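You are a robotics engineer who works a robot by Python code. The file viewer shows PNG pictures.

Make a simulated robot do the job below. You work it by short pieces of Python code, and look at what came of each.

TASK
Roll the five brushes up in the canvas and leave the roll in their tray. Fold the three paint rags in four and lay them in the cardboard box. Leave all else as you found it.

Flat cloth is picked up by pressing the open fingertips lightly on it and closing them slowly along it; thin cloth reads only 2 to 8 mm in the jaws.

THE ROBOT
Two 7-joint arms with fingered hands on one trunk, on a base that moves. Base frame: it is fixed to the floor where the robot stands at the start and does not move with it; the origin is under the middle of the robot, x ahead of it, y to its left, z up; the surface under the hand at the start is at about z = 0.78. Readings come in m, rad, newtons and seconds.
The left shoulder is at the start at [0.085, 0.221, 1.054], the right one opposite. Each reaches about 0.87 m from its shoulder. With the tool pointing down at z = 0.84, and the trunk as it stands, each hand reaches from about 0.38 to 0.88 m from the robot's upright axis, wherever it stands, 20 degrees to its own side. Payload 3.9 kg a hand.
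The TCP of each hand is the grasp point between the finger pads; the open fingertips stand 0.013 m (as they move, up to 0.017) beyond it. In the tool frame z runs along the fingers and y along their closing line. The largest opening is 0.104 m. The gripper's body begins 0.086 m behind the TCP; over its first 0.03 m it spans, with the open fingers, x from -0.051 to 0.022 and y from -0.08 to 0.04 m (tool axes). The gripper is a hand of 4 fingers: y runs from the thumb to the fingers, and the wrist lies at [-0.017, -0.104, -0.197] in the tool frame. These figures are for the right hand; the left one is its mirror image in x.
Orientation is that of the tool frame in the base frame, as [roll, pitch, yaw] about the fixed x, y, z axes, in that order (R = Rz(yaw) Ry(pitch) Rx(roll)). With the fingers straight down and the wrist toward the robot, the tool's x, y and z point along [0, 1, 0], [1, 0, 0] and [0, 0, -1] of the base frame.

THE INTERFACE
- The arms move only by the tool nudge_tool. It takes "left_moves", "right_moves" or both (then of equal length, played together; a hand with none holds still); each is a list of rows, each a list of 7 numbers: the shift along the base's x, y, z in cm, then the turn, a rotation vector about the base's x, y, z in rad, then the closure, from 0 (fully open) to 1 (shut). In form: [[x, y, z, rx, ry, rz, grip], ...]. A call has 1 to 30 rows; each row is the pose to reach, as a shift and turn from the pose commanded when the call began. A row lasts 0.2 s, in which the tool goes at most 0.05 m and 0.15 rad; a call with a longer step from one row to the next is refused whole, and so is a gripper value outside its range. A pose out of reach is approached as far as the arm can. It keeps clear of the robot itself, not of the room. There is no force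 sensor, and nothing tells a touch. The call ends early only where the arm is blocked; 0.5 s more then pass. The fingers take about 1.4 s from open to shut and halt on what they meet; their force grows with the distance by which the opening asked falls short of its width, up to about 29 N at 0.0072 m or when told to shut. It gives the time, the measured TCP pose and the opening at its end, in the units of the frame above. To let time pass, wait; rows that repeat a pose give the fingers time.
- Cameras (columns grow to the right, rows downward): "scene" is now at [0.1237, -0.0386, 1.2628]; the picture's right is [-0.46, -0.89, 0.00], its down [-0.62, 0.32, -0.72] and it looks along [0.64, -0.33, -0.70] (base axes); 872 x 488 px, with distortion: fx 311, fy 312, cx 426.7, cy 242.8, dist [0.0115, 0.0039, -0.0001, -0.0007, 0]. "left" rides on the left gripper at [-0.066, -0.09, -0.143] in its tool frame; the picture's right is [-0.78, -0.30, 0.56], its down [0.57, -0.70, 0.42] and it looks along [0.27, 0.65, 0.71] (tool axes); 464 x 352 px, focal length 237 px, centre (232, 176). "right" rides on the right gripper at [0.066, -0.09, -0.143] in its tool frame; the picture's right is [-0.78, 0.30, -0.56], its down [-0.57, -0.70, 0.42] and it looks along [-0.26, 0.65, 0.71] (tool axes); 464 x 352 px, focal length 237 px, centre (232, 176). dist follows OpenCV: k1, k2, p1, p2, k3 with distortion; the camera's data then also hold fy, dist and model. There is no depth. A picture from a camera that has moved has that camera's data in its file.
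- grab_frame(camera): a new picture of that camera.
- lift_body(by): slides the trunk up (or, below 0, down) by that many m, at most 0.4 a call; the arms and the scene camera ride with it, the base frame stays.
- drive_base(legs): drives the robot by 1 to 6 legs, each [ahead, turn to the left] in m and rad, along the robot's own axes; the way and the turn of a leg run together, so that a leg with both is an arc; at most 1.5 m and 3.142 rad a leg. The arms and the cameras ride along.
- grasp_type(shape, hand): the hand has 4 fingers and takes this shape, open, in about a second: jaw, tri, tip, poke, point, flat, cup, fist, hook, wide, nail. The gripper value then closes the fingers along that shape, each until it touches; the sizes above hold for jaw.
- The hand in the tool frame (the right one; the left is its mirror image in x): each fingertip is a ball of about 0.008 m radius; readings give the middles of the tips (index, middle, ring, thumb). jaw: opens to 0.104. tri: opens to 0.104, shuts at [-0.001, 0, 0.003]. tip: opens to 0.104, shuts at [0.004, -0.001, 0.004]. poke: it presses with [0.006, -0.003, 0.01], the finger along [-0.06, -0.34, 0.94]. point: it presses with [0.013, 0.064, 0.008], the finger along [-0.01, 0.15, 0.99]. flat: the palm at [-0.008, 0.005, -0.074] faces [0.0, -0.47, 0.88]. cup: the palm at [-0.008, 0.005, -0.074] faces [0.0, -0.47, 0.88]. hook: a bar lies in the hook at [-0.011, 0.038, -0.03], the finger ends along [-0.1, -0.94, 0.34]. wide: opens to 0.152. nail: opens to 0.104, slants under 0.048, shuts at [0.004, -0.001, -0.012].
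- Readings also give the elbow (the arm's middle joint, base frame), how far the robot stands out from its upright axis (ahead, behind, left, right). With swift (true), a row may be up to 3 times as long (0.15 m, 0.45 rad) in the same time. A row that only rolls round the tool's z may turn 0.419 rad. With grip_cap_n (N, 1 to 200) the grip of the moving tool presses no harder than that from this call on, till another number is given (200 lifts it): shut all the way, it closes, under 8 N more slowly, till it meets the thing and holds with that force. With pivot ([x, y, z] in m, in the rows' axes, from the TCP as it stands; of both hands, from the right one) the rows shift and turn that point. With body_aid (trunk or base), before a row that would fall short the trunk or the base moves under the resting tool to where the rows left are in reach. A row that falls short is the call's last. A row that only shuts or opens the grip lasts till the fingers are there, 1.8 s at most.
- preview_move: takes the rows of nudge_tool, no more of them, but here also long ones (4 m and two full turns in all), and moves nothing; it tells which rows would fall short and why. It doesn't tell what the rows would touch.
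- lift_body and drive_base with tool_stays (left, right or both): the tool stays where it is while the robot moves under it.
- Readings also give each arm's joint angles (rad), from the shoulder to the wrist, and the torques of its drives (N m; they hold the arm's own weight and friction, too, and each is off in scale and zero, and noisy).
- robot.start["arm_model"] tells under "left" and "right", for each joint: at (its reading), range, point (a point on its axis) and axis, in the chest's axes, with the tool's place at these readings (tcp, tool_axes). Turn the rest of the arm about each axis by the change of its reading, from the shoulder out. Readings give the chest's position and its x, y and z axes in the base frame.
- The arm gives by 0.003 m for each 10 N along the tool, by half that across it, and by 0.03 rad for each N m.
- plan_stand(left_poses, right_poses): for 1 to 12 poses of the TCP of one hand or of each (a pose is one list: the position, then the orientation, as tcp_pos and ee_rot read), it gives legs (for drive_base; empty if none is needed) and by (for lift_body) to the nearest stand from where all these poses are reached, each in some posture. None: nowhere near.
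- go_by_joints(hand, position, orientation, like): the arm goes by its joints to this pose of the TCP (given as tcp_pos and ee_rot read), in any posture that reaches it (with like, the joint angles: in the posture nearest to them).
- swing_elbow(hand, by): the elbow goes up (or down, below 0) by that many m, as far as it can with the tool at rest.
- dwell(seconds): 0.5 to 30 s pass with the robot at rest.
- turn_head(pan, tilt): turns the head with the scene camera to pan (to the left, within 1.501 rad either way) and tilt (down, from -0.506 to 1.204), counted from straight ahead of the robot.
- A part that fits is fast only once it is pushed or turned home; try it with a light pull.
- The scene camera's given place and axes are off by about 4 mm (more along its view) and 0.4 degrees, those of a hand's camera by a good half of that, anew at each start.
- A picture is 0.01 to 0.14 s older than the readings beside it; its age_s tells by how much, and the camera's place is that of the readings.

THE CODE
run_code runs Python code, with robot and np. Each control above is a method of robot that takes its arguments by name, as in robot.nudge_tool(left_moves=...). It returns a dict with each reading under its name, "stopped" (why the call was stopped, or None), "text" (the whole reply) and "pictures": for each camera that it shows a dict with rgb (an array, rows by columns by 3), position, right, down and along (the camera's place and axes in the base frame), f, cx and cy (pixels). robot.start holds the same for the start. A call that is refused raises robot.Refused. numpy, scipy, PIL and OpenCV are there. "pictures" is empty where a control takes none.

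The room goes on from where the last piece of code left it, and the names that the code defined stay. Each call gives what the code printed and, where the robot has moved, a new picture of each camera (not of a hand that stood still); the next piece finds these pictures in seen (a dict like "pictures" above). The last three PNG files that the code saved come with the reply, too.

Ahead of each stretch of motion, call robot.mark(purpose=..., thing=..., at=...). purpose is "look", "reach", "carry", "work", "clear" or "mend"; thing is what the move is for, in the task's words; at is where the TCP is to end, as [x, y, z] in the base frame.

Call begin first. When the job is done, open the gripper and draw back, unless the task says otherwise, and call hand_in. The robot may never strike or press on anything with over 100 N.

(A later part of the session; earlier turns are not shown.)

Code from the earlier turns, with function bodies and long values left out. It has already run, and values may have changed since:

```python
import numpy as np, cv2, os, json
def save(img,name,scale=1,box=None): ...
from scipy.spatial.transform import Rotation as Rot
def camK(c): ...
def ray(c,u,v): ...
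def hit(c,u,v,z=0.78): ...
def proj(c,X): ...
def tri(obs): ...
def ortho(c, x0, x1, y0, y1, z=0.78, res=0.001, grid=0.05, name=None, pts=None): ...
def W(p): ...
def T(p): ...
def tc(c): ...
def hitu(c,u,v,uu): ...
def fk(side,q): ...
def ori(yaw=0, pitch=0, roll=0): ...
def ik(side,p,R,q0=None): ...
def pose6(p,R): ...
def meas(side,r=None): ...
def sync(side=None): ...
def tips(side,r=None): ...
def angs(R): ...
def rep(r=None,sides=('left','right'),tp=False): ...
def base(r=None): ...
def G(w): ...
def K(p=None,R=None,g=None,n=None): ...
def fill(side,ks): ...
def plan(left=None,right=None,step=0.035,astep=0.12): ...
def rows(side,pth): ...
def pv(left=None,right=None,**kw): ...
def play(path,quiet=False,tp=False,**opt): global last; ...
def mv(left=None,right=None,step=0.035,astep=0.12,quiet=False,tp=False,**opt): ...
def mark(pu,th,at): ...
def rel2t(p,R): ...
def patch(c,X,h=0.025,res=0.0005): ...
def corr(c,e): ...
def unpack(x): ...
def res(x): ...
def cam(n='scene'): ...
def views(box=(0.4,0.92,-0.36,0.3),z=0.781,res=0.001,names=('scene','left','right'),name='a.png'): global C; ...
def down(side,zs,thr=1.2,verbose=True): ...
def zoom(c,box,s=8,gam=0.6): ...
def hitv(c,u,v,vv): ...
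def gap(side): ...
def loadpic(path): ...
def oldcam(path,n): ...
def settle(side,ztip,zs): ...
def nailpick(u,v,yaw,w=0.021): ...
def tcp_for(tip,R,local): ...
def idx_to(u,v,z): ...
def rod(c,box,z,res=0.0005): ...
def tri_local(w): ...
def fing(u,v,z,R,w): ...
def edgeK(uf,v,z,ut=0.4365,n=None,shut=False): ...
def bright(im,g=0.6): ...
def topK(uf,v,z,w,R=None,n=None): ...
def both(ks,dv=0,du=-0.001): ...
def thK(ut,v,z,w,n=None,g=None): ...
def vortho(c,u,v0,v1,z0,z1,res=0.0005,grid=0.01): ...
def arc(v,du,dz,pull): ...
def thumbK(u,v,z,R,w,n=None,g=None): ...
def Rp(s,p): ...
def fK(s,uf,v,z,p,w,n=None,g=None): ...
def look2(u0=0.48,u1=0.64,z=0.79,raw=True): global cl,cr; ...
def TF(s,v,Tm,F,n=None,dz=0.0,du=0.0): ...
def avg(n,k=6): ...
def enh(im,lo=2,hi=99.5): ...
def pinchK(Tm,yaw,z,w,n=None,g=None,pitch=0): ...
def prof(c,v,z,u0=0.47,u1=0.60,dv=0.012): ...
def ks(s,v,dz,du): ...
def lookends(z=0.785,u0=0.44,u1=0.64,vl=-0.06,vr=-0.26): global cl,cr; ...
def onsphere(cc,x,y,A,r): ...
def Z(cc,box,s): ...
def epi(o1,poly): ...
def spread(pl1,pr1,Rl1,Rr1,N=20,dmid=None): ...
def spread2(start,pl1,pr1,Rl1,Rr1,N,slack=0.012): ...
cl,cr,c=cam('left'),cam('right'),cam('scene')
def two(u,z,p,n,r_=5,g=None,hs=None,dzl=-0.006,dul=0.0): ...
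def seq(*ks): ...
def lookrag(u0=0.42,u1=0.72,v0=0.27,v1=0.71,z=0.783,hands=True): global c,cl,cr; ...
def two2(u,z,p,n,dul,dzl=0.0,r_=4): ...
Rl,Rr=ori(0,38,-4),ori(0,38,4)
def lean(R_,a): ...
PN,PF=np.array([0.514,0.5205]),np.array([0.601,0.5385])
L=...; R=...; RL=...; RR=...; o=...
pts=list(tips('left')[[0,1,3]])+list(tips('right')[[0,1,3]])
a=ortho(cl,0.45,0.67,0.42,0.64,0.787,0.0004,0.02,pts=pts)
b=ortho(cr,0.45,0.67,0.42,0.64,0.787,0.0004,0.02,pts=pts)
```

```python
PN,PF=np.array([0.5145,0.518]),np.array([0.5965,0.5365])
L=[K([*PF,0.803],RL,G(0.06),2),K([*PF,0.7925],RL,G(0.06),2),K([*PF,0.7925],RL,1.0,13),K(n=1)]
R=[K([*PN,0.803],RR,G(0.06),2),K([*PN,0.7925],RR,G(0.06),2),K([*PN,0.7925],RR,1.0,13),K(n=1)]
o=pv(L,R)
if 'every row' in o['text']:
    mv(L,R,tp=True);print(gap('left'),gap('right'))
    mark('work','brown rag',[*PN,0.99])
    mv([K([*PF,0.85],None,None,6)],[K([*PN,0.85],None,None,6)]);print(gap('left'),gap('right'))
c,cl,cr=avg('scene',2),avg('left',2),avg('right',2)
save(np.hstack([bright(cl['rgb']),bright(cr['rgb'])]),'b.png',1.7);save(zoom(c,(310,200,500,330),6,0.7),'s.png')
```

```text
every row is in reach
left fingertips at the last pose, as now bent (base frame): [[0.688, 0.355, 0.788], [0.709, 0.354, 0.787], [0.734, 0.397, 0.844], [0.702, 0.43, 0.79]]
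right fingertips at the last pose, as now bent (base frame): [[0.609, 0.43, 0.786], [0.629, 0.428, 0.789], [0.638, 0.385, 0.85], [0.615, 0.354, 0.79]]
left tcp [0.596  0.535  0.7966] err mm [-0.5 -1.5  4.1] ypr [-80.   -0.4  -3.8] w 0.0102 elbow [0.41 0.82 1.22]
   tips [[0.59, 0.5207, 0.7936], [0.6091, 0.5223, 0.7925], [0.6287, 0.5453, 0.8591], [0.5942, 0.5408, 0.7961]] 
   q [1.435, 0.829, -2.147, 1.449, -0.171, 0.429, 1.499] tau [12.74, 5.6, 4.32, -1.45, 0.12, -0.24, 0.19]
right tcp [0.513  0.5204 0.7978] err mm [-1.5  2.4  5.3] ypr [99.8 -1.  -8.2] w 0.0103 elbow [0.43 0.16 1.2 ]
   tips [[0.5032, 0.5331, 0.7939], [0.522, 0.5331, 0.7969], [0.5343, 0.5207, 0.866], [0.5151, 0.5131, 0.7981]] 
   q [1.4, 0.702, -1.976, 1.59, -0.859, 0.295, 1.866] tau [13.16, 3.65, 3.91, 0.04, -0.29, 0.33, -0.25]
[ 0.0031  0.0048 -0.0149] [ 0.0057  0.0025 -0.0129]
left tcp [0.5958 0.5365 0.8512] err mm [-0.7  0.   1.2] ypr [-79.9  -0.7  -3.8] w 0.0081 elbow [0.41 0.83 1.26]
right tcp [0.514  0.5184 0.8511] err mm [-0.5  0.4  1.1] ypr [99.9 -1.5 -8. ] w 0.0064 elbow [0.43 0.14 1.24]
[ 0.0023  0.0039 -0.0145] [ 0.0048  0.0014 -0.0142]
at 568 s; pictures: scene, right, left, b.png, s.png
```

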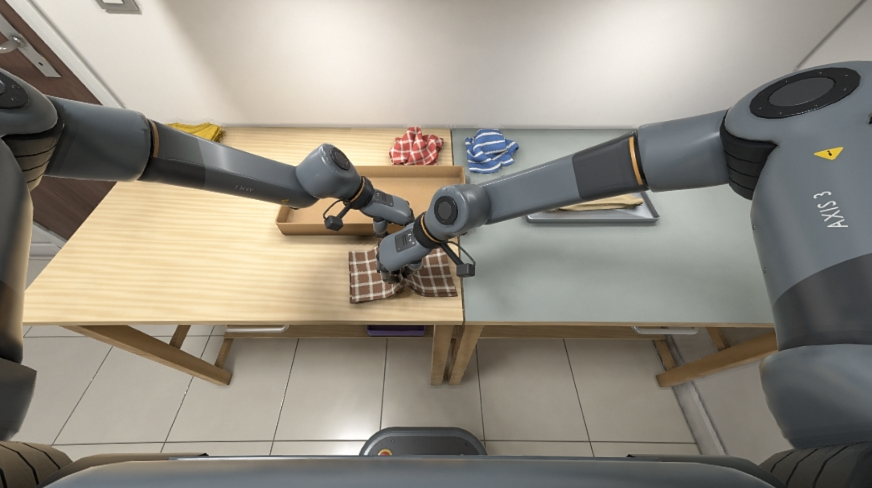

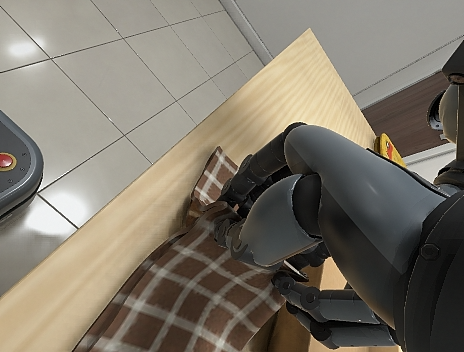

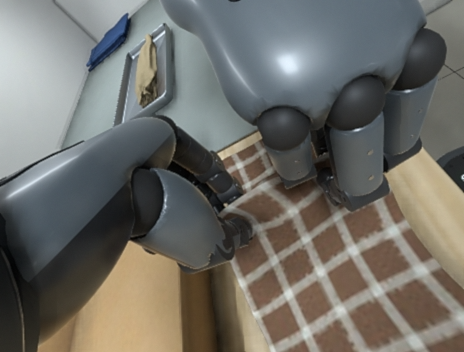

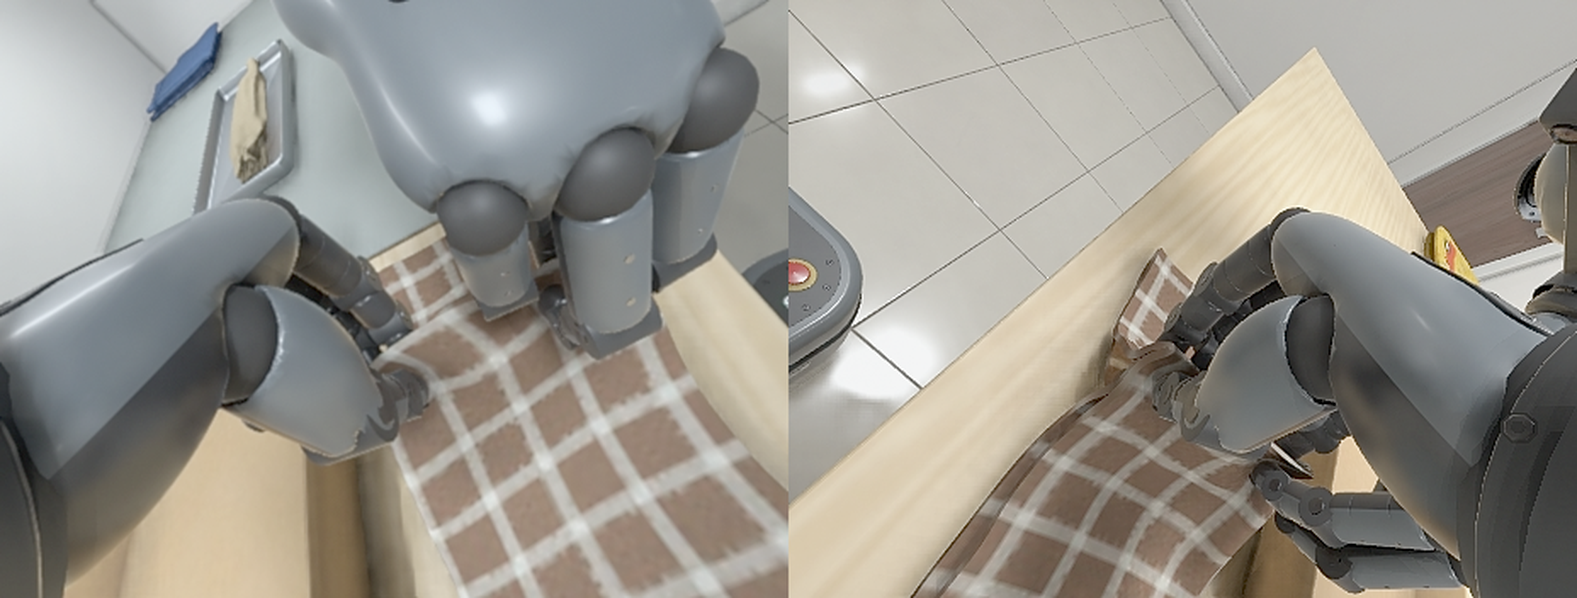

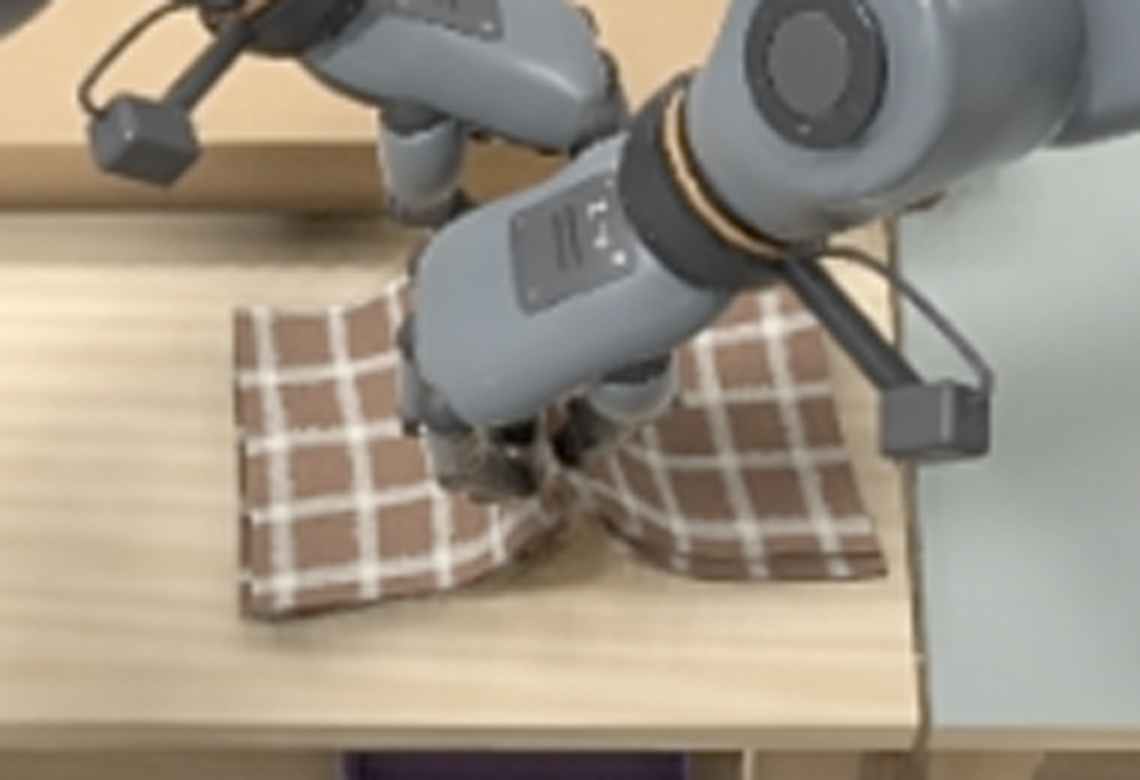

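```python
DU=0.042
def pair(u,v,z,n=None,tilt=0,g=None,yaw=0,ln=8,lf=-4):
    # tilt>0: fingers point to the left (+v)
    Rz=Rot.from_euler('z',yaw,degrees=True).as_matrix();Rx=Rot.from_euler('x',tilt,degrees=True).as_matrix()
    m=np.array([u,v,z]);d=Rz@np.array([DU,0,0])
    return K(m+d,Rz@Rx@lean(ori(-92.5,0),lf),g,n),K(m-d,Rz@Rx@lean(ori(87.5,0),ln),g,n)
L,R=seq(pair(0.557,0.53,0.93,5,yaw=8),pair(0.575,0.56,0.995,5,yaw=2))
o=pv(L,R)
if 'every row' in o['text']:
    mv(L,R);print(gap('left'),gap('right'))
    mark('carry','brown rag',[0.73,0.68,0.81])
    last=robot.drive_base(legs=[[0.12,0.0]]); sync(); print(last['stopped'],base()); rep()
c,cl,cr=cam('scene'),cam('left'),cam('right')
save(np.hstack([bright(cl['rgb']),bright(cr['rgb'])]),'b.png',1.7);save(zoom(c,(250,150,500,330),5,0.7),'s.png')
save(bright(ortho(c,0.62,0.92,0.34,0.90,0.829,0.0005,0.02),0.8),'a.png')
```

```text
every row is in reach
left fingertips at the last pose, as now bent (base frame): [[0.715, 0.401, 0.991], [0.733, 0.397, 0.99], [0.761, 0.409, 1.056], [0.726, 0.419, 0.994]]
right fingertips at the last pose, as now bent (base frame): [[0.639, 0.442, 0.99], [0.657, 0.435, 0.993], [0.662, 0.417, 1.063], [0.643, 0.42, 0.994]]
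left tcp [0.6175 0.5624 0.9942] err mm [ 0.5  0.9 -0.8] ypr [-90.3   0.3  -3.7] w 0.0064 elbow [0.38 0.85 1.33]
right tcp [0.5325 0.5586 0.9952] err mm [-0.6  0.1  0.2] ypr [89.5  0.5 -8.3] w 0.0052 elbow [0.41 0.16 1.35]
[ 0.0031  0.0024 -0.0142] [ 0.0045  0.0023 -0.0133]
None [0.1929 0.4723 0.0054]
left tcp [0.7377 0.5623 0.9972] err mm [0. 0. 0.] ypr [-90.4   0.4  -3.6] w 0.0064 elbow [0.51 0.84 1.33]
right tcp [0.6526 0.5579 0.9965] err mm [0. 0. 0.] ypr [89.5  0.5 -8.1] w 0.0052 elbow [0.54 0.17 1.35]
at 573 s; pictures: scene, right, left, b.png, s.png, a.png
```

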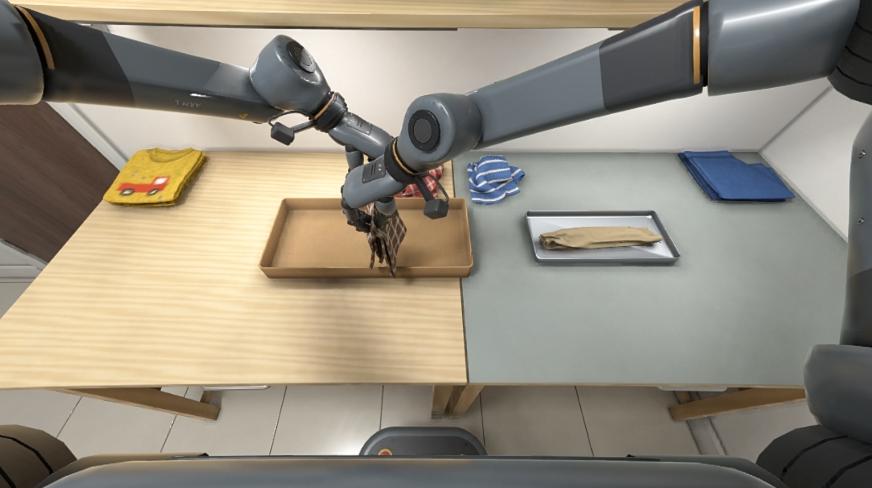

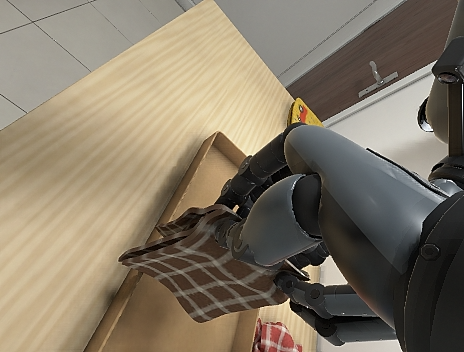

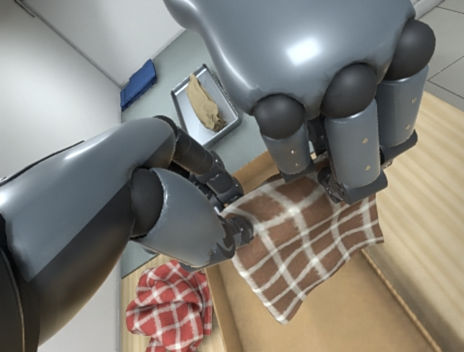

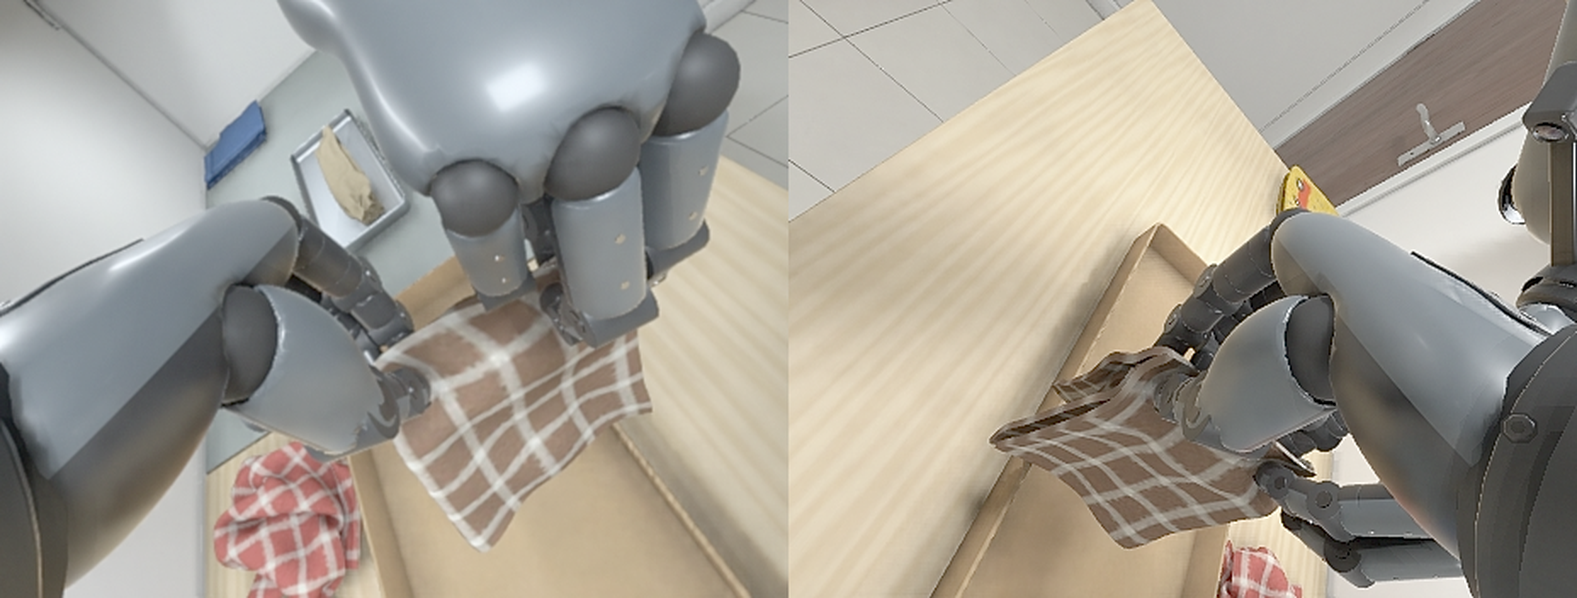

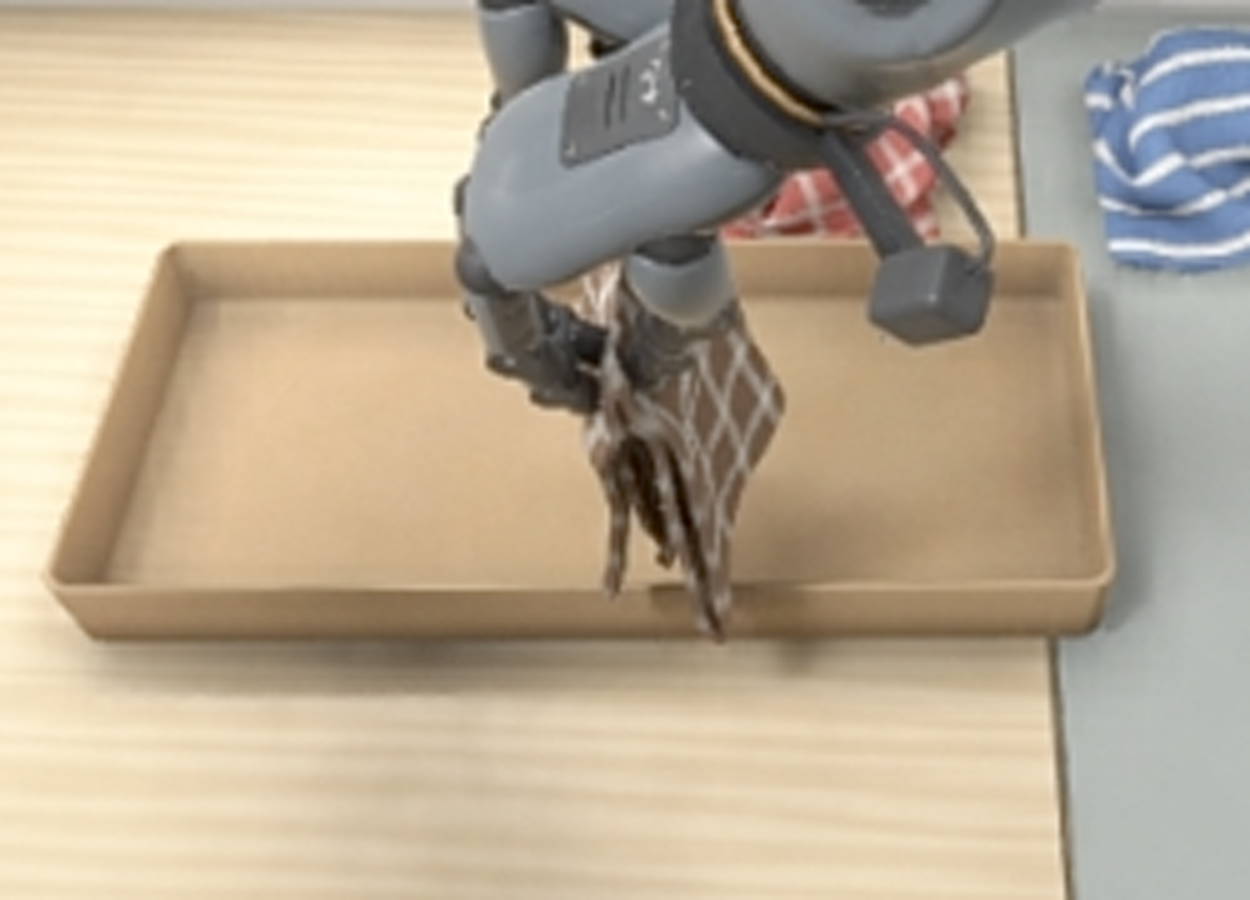

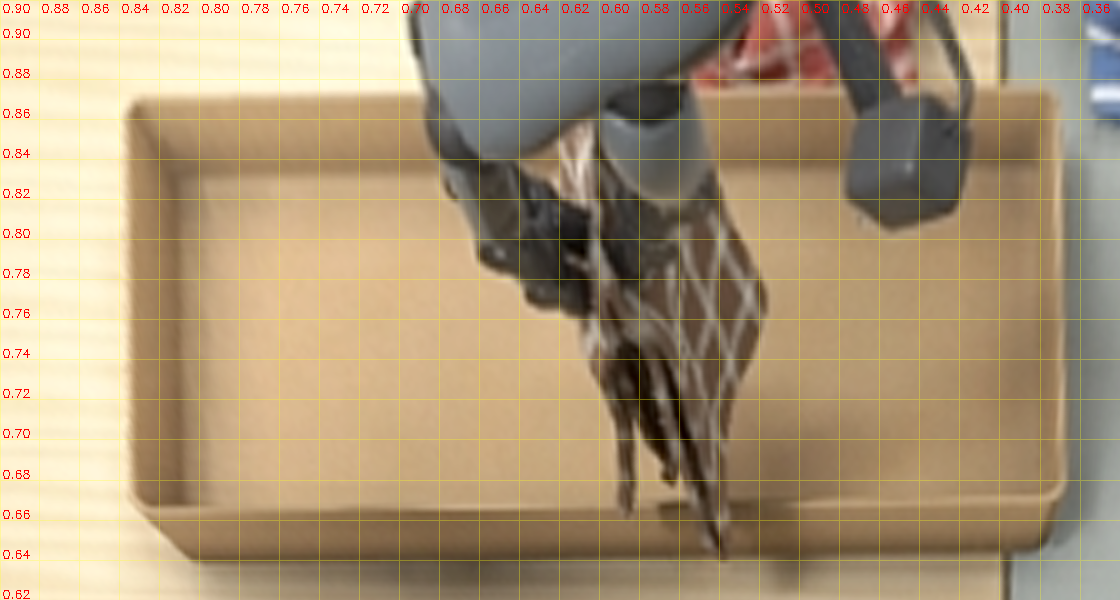

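```python
UB=0.772
L,R=seq(pair(0.75,0.64,0.99,3,tilt=4),pair(UB,0.76,0.975,5,tilt=12),pair(UB,0.795,0.945,4,tilt=20),pair(UB,0.79,0.922,2,tilt=24),pair(UB,0.745,0.878,4,tilt=30),pair(UB,0.705,0.84,4,tilt=34),pair(UB,0.69,0.815,3,tilt=35))
o=pv(L,R)
if 'every row' in o['text']: mv(L,R,tp=True);print(gap('left'),gap('right'))
c,cl,cr=avg('scene',2),avg('left',2),avg('right',2)
save(np.hstack([bright(cl['rgb']),bright(cr['rgb'])]),'b.png',1.7);save(zoom(c,(240,160,420,290),6,0.7),'s.png')
```

```text
every row is in reach
left fingertips at the last pose, as now bent (base frame): [[0.939, 0.485, 0.803], [0.957, 0.482, 0.802], [0.976, 0.452, 0.865], [0.949, 0.498, 0.816]]
right fingertips at the last pose, as now bent (base frame): [[0.865, 0.525, 0.817], [0.882, 0.517, 0.817], [0.879, 0.463, 0.865], [0.869, 0.504, 0.809]]
time: 575.4
left_tcp_pos: [0.8694, 0.4033, 0.9921]
left_ee_rot: [-3.121, 0.069, -0.25]
left_width: 0.0061
left_shape: tri
left_fingertips: [[-0.0081, 0.0124, 0.0039], [0.0114, 0.0117, 0.0034], [0.0297, -0.0049, -0.0646], [-0.0017, -0.0074, 0.0021]]
left_joint angles: [1.81, 1.019, -2.197, 1.417, -0.234, 0.939, 1.552]
left_joint torques: [16.34, 4.68, 8.74, -3.15, 1.1, 0.12, 0.28]
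left_elbow: [0.6865, 0.7072, 1.3224]
right_tcp_pos: [0.7909, 0.4228, 0.9913]
right_ee_rot: [3.103, 0.138, 2.894]
right_width: 0.0051
right_shape: tri
right_fingertips: [[0.008, 0.0134, 0.0041], [-0.0116, 0.0112, 0.0035], [-0.0306, -0.0044, -0.0644], [-0.0019, -0.0071, 0.0007]]
right_joint angles: [1.869, 0.721, -1.963, 1.669, -0.688, 0.382, 2.253]
right_joint torques: [16.51, 4.13, 9.44, -3.09, 0.74, -0.41, -0.08]
right_elbow: [0.5773, 0.0618, 1.3304]
left joints allow a turn about the tool's z of: [2.967, -0.873]
right joints allow a turn about the tool's z of: [0.873, -1.571]
trunk travel left (down, up): [-0.664, 0.276]
robot x, y, heading: [0.2928, 0.4178, -0.218]
stands out: [0.641, 0.235, 0.444, 0.361]
chest position: [0.2903, 0.4142, 1.2109]
chest axes: [[0.976, -0.2177, 0.0013], [0.2177, 0.976, 0.0025], [-0.0018, -0.0022, 1.0]]
head pan, tilt: [-0.002, 0.948]
stopped in row 3 (left hand): the arm was blocked; the commanded pose is now the measured one
Traceback (most recent call last):
  File "code181", line 4, in <module>
    if 'every row' in o['text']: mv(L,R,tp=True);print(gap('left'),gap('right'))
                                 ~~^^^^^^^^^^^^^
  File "code7", line 70, in mv
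    return play(plan(left,right,step,astep),quiet,tp,**opt)
  File "code7", line 66, in play
    print(last['text']);raise RuntimeError('stopped: '+str(last['stopped']))
                        ^^^^^^^^^^^^^^^^^^^^^^^^^^^^^^^^^^^^^^^^^^^^^^^^^^^^
RuntimeError: stopped: stopped in row 3 (left hand): the arm was blocked; the commanded pose is now the measured one
at 575 s; pictures: scene, right, left
```

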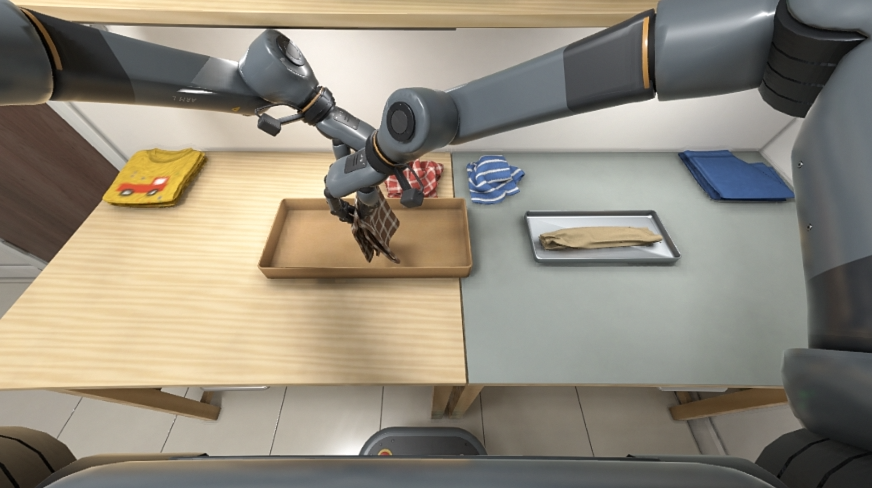

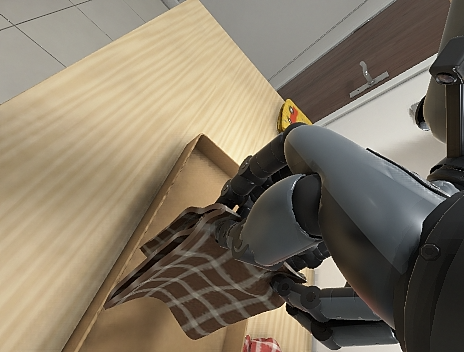

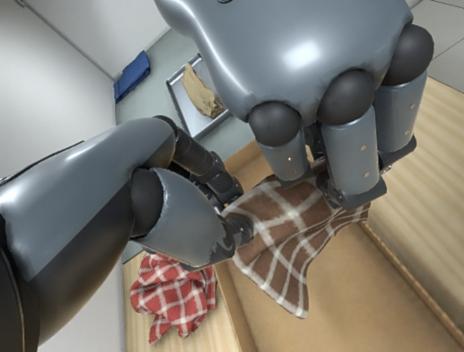

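```python
sync();rep()
c0=cam('scene')
mark('mend','brown rag',[0.73,0.53,0.81])
last=robot.turn_head(pan=0.15,tilt=0.3)
c=avg('scene',2);save(c['rgb'],'s.png',1.6)
print(c0['position'],c['position'])
```

```text
STOPPED: stopped in row 3 (left hand): the arm was blocked; the commanded pose is now the measured one
left tcp [0.7584 0.5859 0.9921] err mm [0. 0. 0.] ypr [-91.5  -1.2  -4. ] w 0.0061 elbow [0.51 0.84 1.32]
right tcp [0.6776 0.5875 0.9913] err mm [0. 0. 0.] ypr [88.6  2.2 -7.9] w 0.0051 elbow [0.55 0.19 1.33]
[0.3173 0.4689 1.4115] [0.3382 0.4835 1.4685]
at 580 s; pictures: scene, s.png
```

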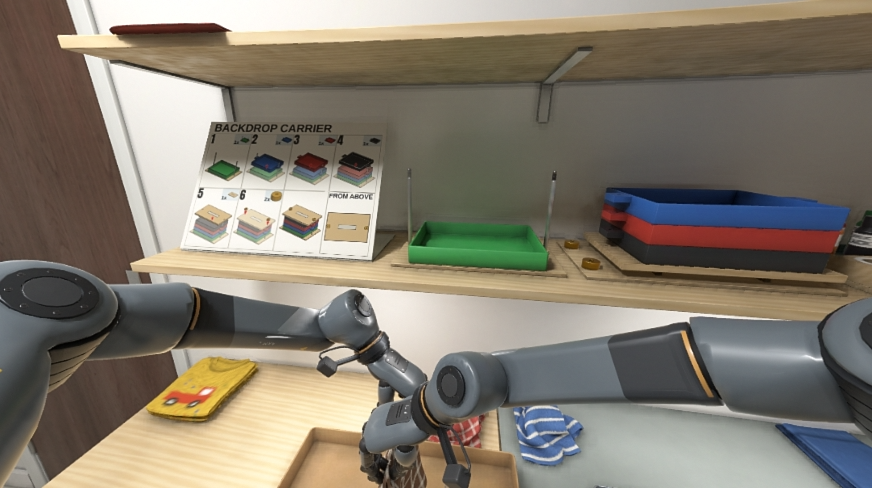

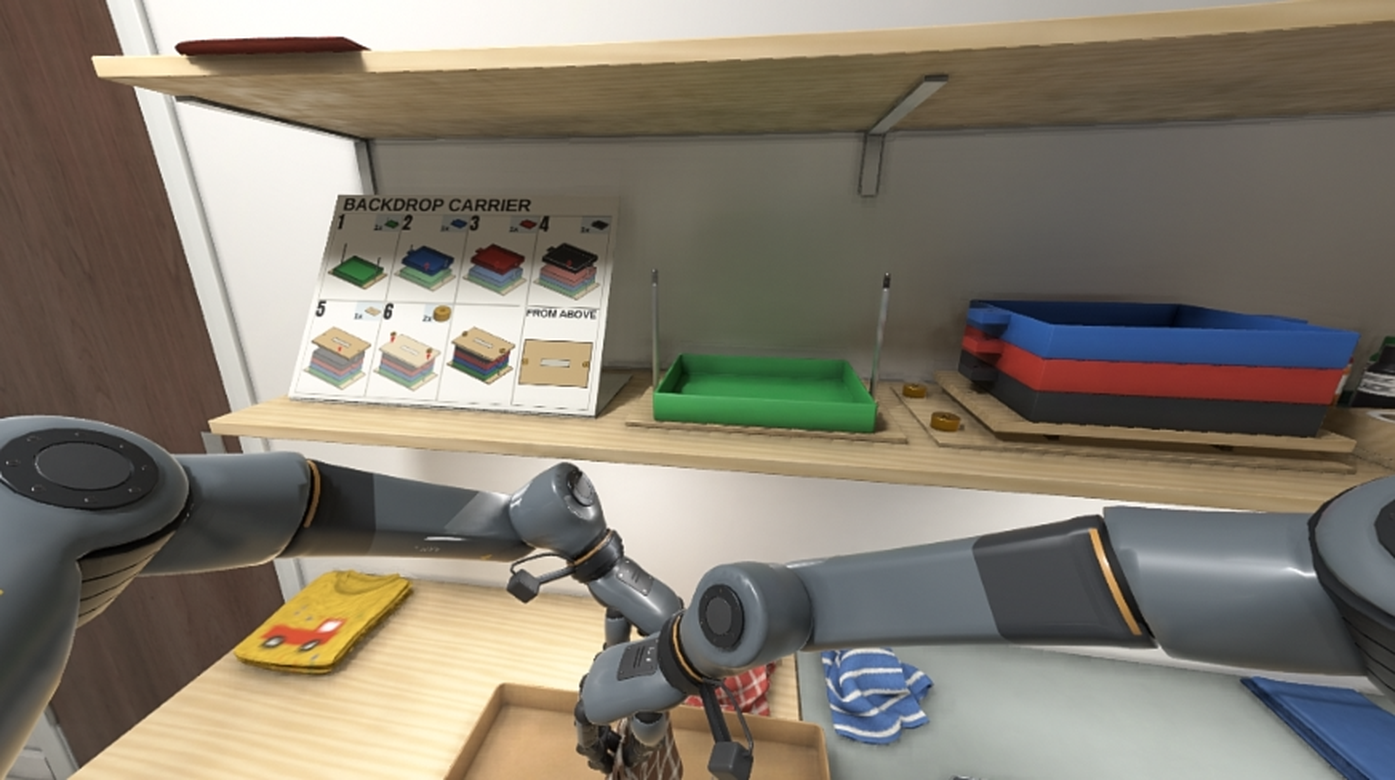

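```python
f=lambda x,y:(c,(x+.5)/1.6-.5,(y+.5)/1.6-.5)
poly=[f(210,434),f(560,459),f(750,474),f(1000,494),f(1270,513)]
save(zoom(c0,(200,0,480,110),5,0.8),'a.png');save(zoom(c,(280,250,520,360),5,0.8),'b.png')
for p in((250,26.5),(436,27.5),(560,28)): print(epi((c0,*p),poly))
p,R_,pts=fk('left',last['left_joint angles'])
ch=np.array(last['chest position']);ax=np.array(last['chest axes']).T
print([T(ch+ax@q).round(3).tolist() for q in pts],T(ch+ax@p))
```

```text
(array([0.8285, 0.726 , 1.2227]), 0.0026)
(array([0.801 , 0.4587, 1.235 ]), 0.0007)
(array([0.7924, 0.2929, 1.2384]), 0.0004)
[[0.263, 0.625, 1.211], [0.282, 0.687, 1.236], [0.346, 0.737, 1.267], [0.513, 0.841, 1.323], [0.614, 0.822, 1.278], [0.793, 0.689, 1.188], [0.789, 0.657, 1.144]] [0.7599 0.5893 0.9912]
at 580 s; pictures: a.png, b.png
```

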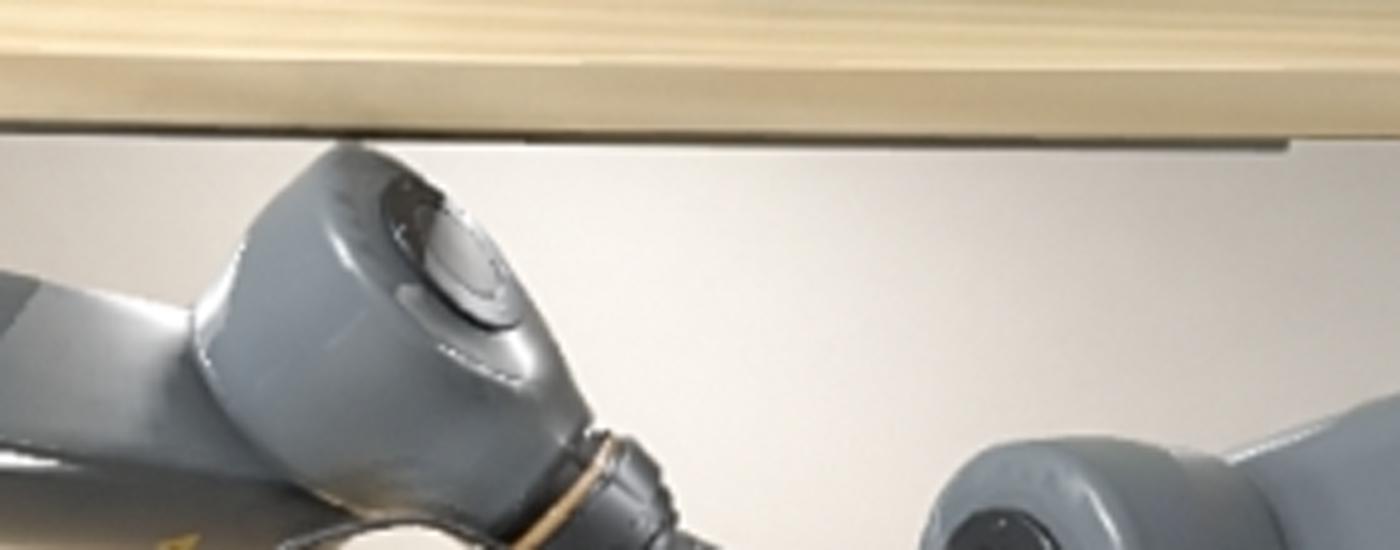

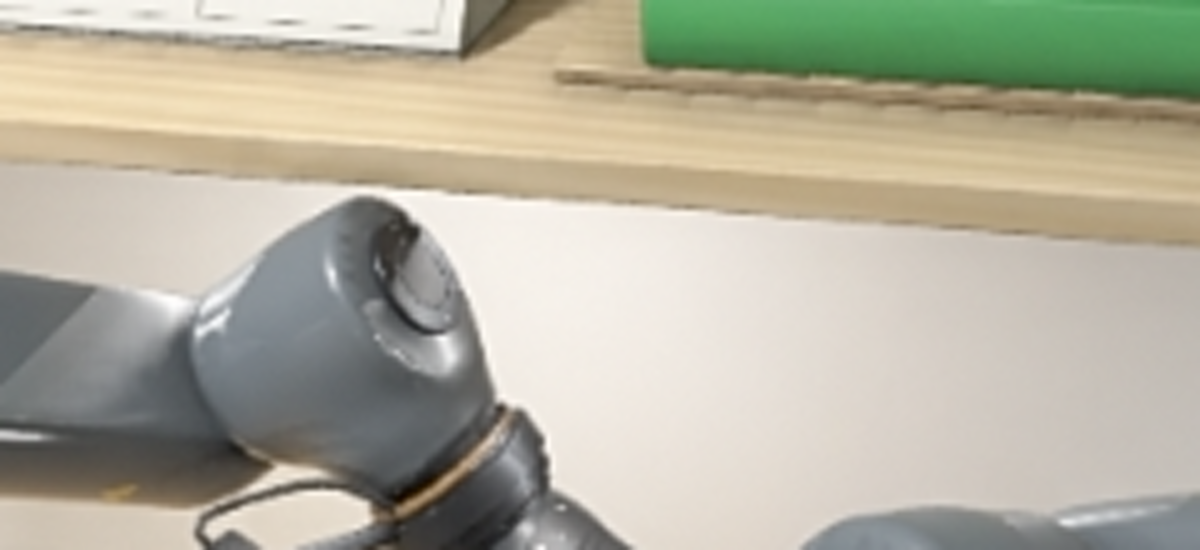

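```python
last=robot.turn_head(pan=0.0,tilt=0.95)
def wristclear(ks,side):
    out=[]
    for p,R_,g in plan(**{side:ks})[side]:
        w=p+R_@np.array([0.017 if side=='left' else -0.017,-0.104,-0.197])
        out.append(np.hypot(max(0.84-w[0],0),max(1.22-w[2],0)))
    return np.round(out,3)
mark('carry','brown rag',[0.725,0.53,0.815])
UB=0.768
L,R=seq(pair(0.71,0.565,0.988,2,tilt=-8),pair(0.735,0.50,0.982,3,tilt=-24),pair(UB,0.45,0.972,4,tilt=-30),pair(UB,0.43,0.945,3,tilt=-30),pair(UB,0.435,0.922,2,tilt=-30),pair(UB,0.478,0.878,4,tilt=-32),pair(UB,0.513,0.84,4,tilt=-34),pair(UB,0.527,0.816,3,tilt=-35))
print(wristclear(L,'left'),wristclear(R,'right'))
o=pv(L,R)
if 'every row' in o['text']: mv(L,R,tp=True);print(gap('left'),gap('right'))
c,cl,cr=avg('scene',2),avg('left',2),avg('right',2)
save(np.hstack([bright(cl['rgb']),bright(cr['rgb'])]),'b.png',1.7);save(zoom(c,(330,160,510,290),6,0.7),'s.png')
```

```text
[0.065 0.075 0.081 0.092 0.106 0.111 0.117 0.123 0.131 0.14  0.149 0.158 0.169 0.181 0.193 0.206 0.219 0.231 0.242 0.254 0.265 0.276 0.285 0.294 0.303] [0.183 0.188 0.18  0.171 0.163 0.155 0.147 0.139 0.132 0.134 0.136 0.139 0.144 0.149 0.155 0.162 0.169 0.176 0.183 0.19  0.197 0.204 0.211 0.217 0.224]
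every row is in reach
left fingertips at the last pose, as now bent (base frame): [[0.897, 0.328, 0.819], [0.915, 0.323, 0.818], [0.951, 0.368, 0.863], [0.908, 0.343, 0.811]]
right fingertips at the last pose, as now bent (base frame): [[0.821, 0.364, 0.805], [0.839, 0.359, 0.809], [0.853, 0.383, 0.875], [0.826, 0.349, 0.82]]
left tcp [0.811  0.5303 0.8159] err mm [ 1.   3.3 -0.1] ypr [-94.   34.9  -1.8] w 0.0049 elbow [0.53 0.72 1.08]
   tips [[0.8021, 0.5185, 0.8201], [0.8206, 0.5153, 0.8196], [0.845, 0.5691, 0.8651], [0.8099, 0.5342, 0.8127]] 
   q [1.14, 0.311, -2.578, 0.339, 0.965, 1.452, 0.867] tau [17.04, 5.59, 2.41, -5.51, 1.17, 0.81, 0.17]
right tcp [0.7262 0.5301 0.8176] err mm [0.2 3.1 1.6] ypr [ 92.4 -35.2  -7.8] w 0.003 elbow [0.57 0.32 1.24]
   tips [[0.7198, 0.5368, 0.8067], [0.7387, 0.5362, 0.8108], [0.7476, 0.5645, 0.8764], [0.728, 0.5229, 0.8207]] 
   q [1.737, 0.169, -2.208, 1.026, -0.944, 0.771, 2.473] tau [17.84, 5.33, 5.69, -5.16, 0.51, 0.07, -0.13]
[ 0.0013  0.003  -0.016 ] [ 0.0031  0.0011 -0.0128]
at 587 s; pictures: scene, right, left, b.png, s.png
```

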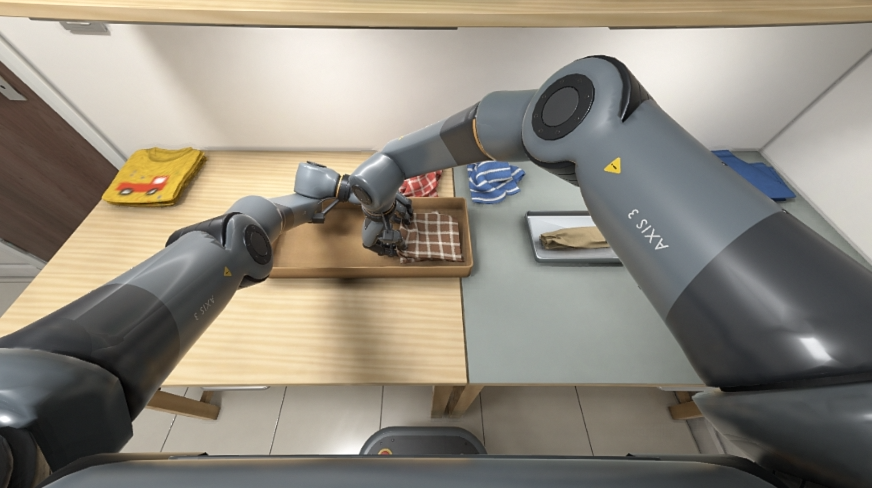

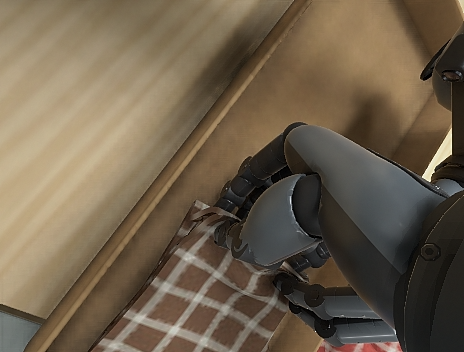

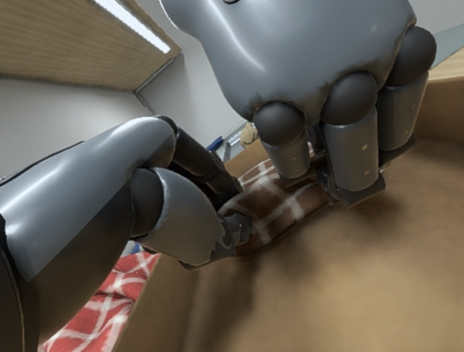

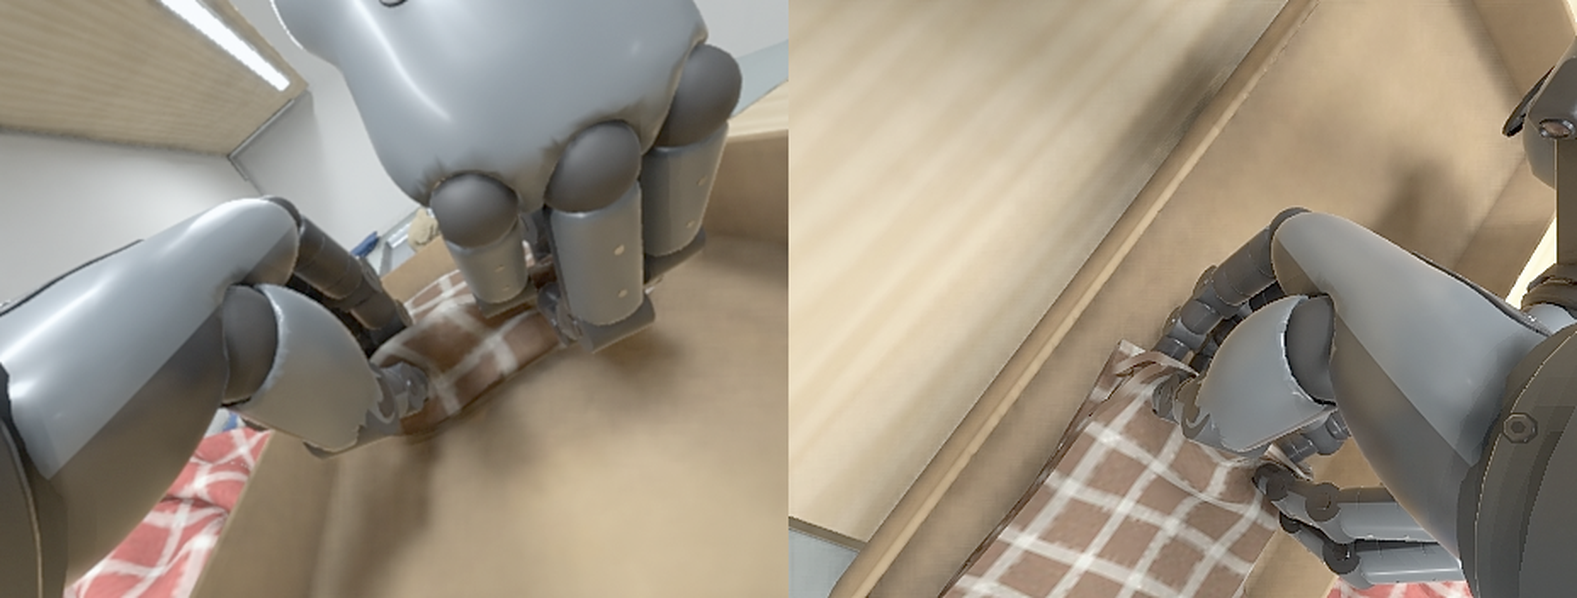

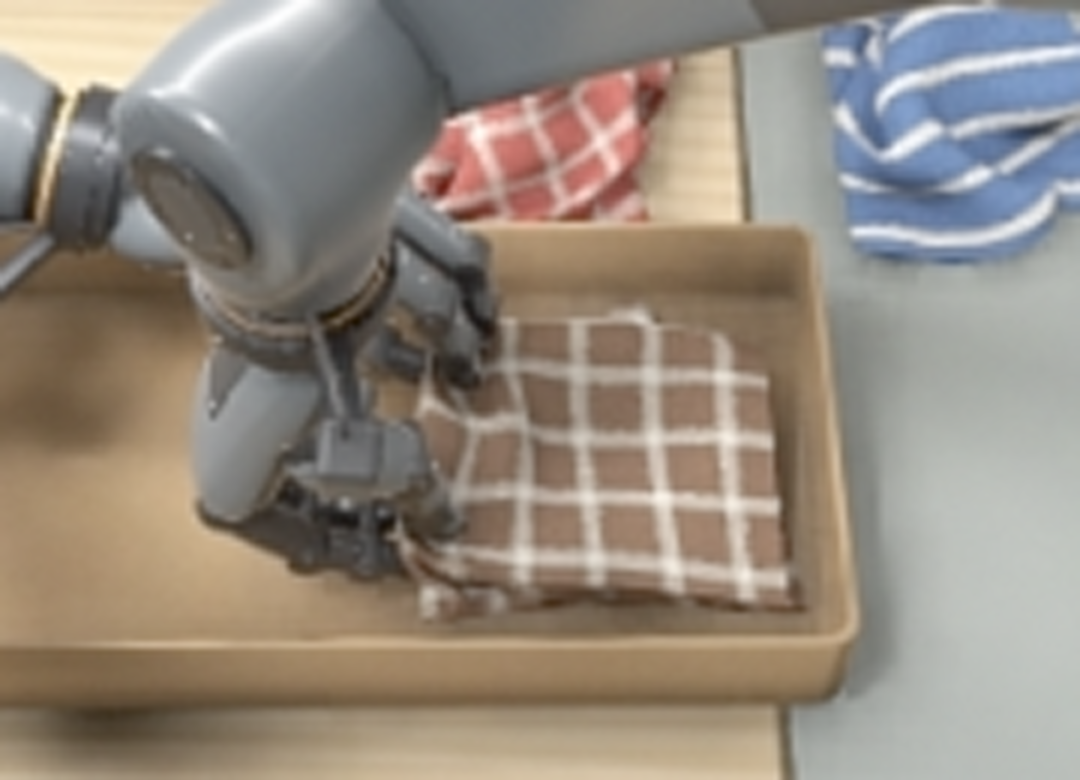

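```python
c,cl,cr=avg('scene',6),avg('left',4),avg('right',6)
save(zoom(cr,(80,170,330,352),5.5,0.6),'b.png');save(zoom(c,(385,200,475,275),13,0.65),'s.png');save(zoom(cl,(190,140,370,300),6,0.5),'a.png')
```

```text
at 587 s; pictures: b.png, s.png, a.png
```

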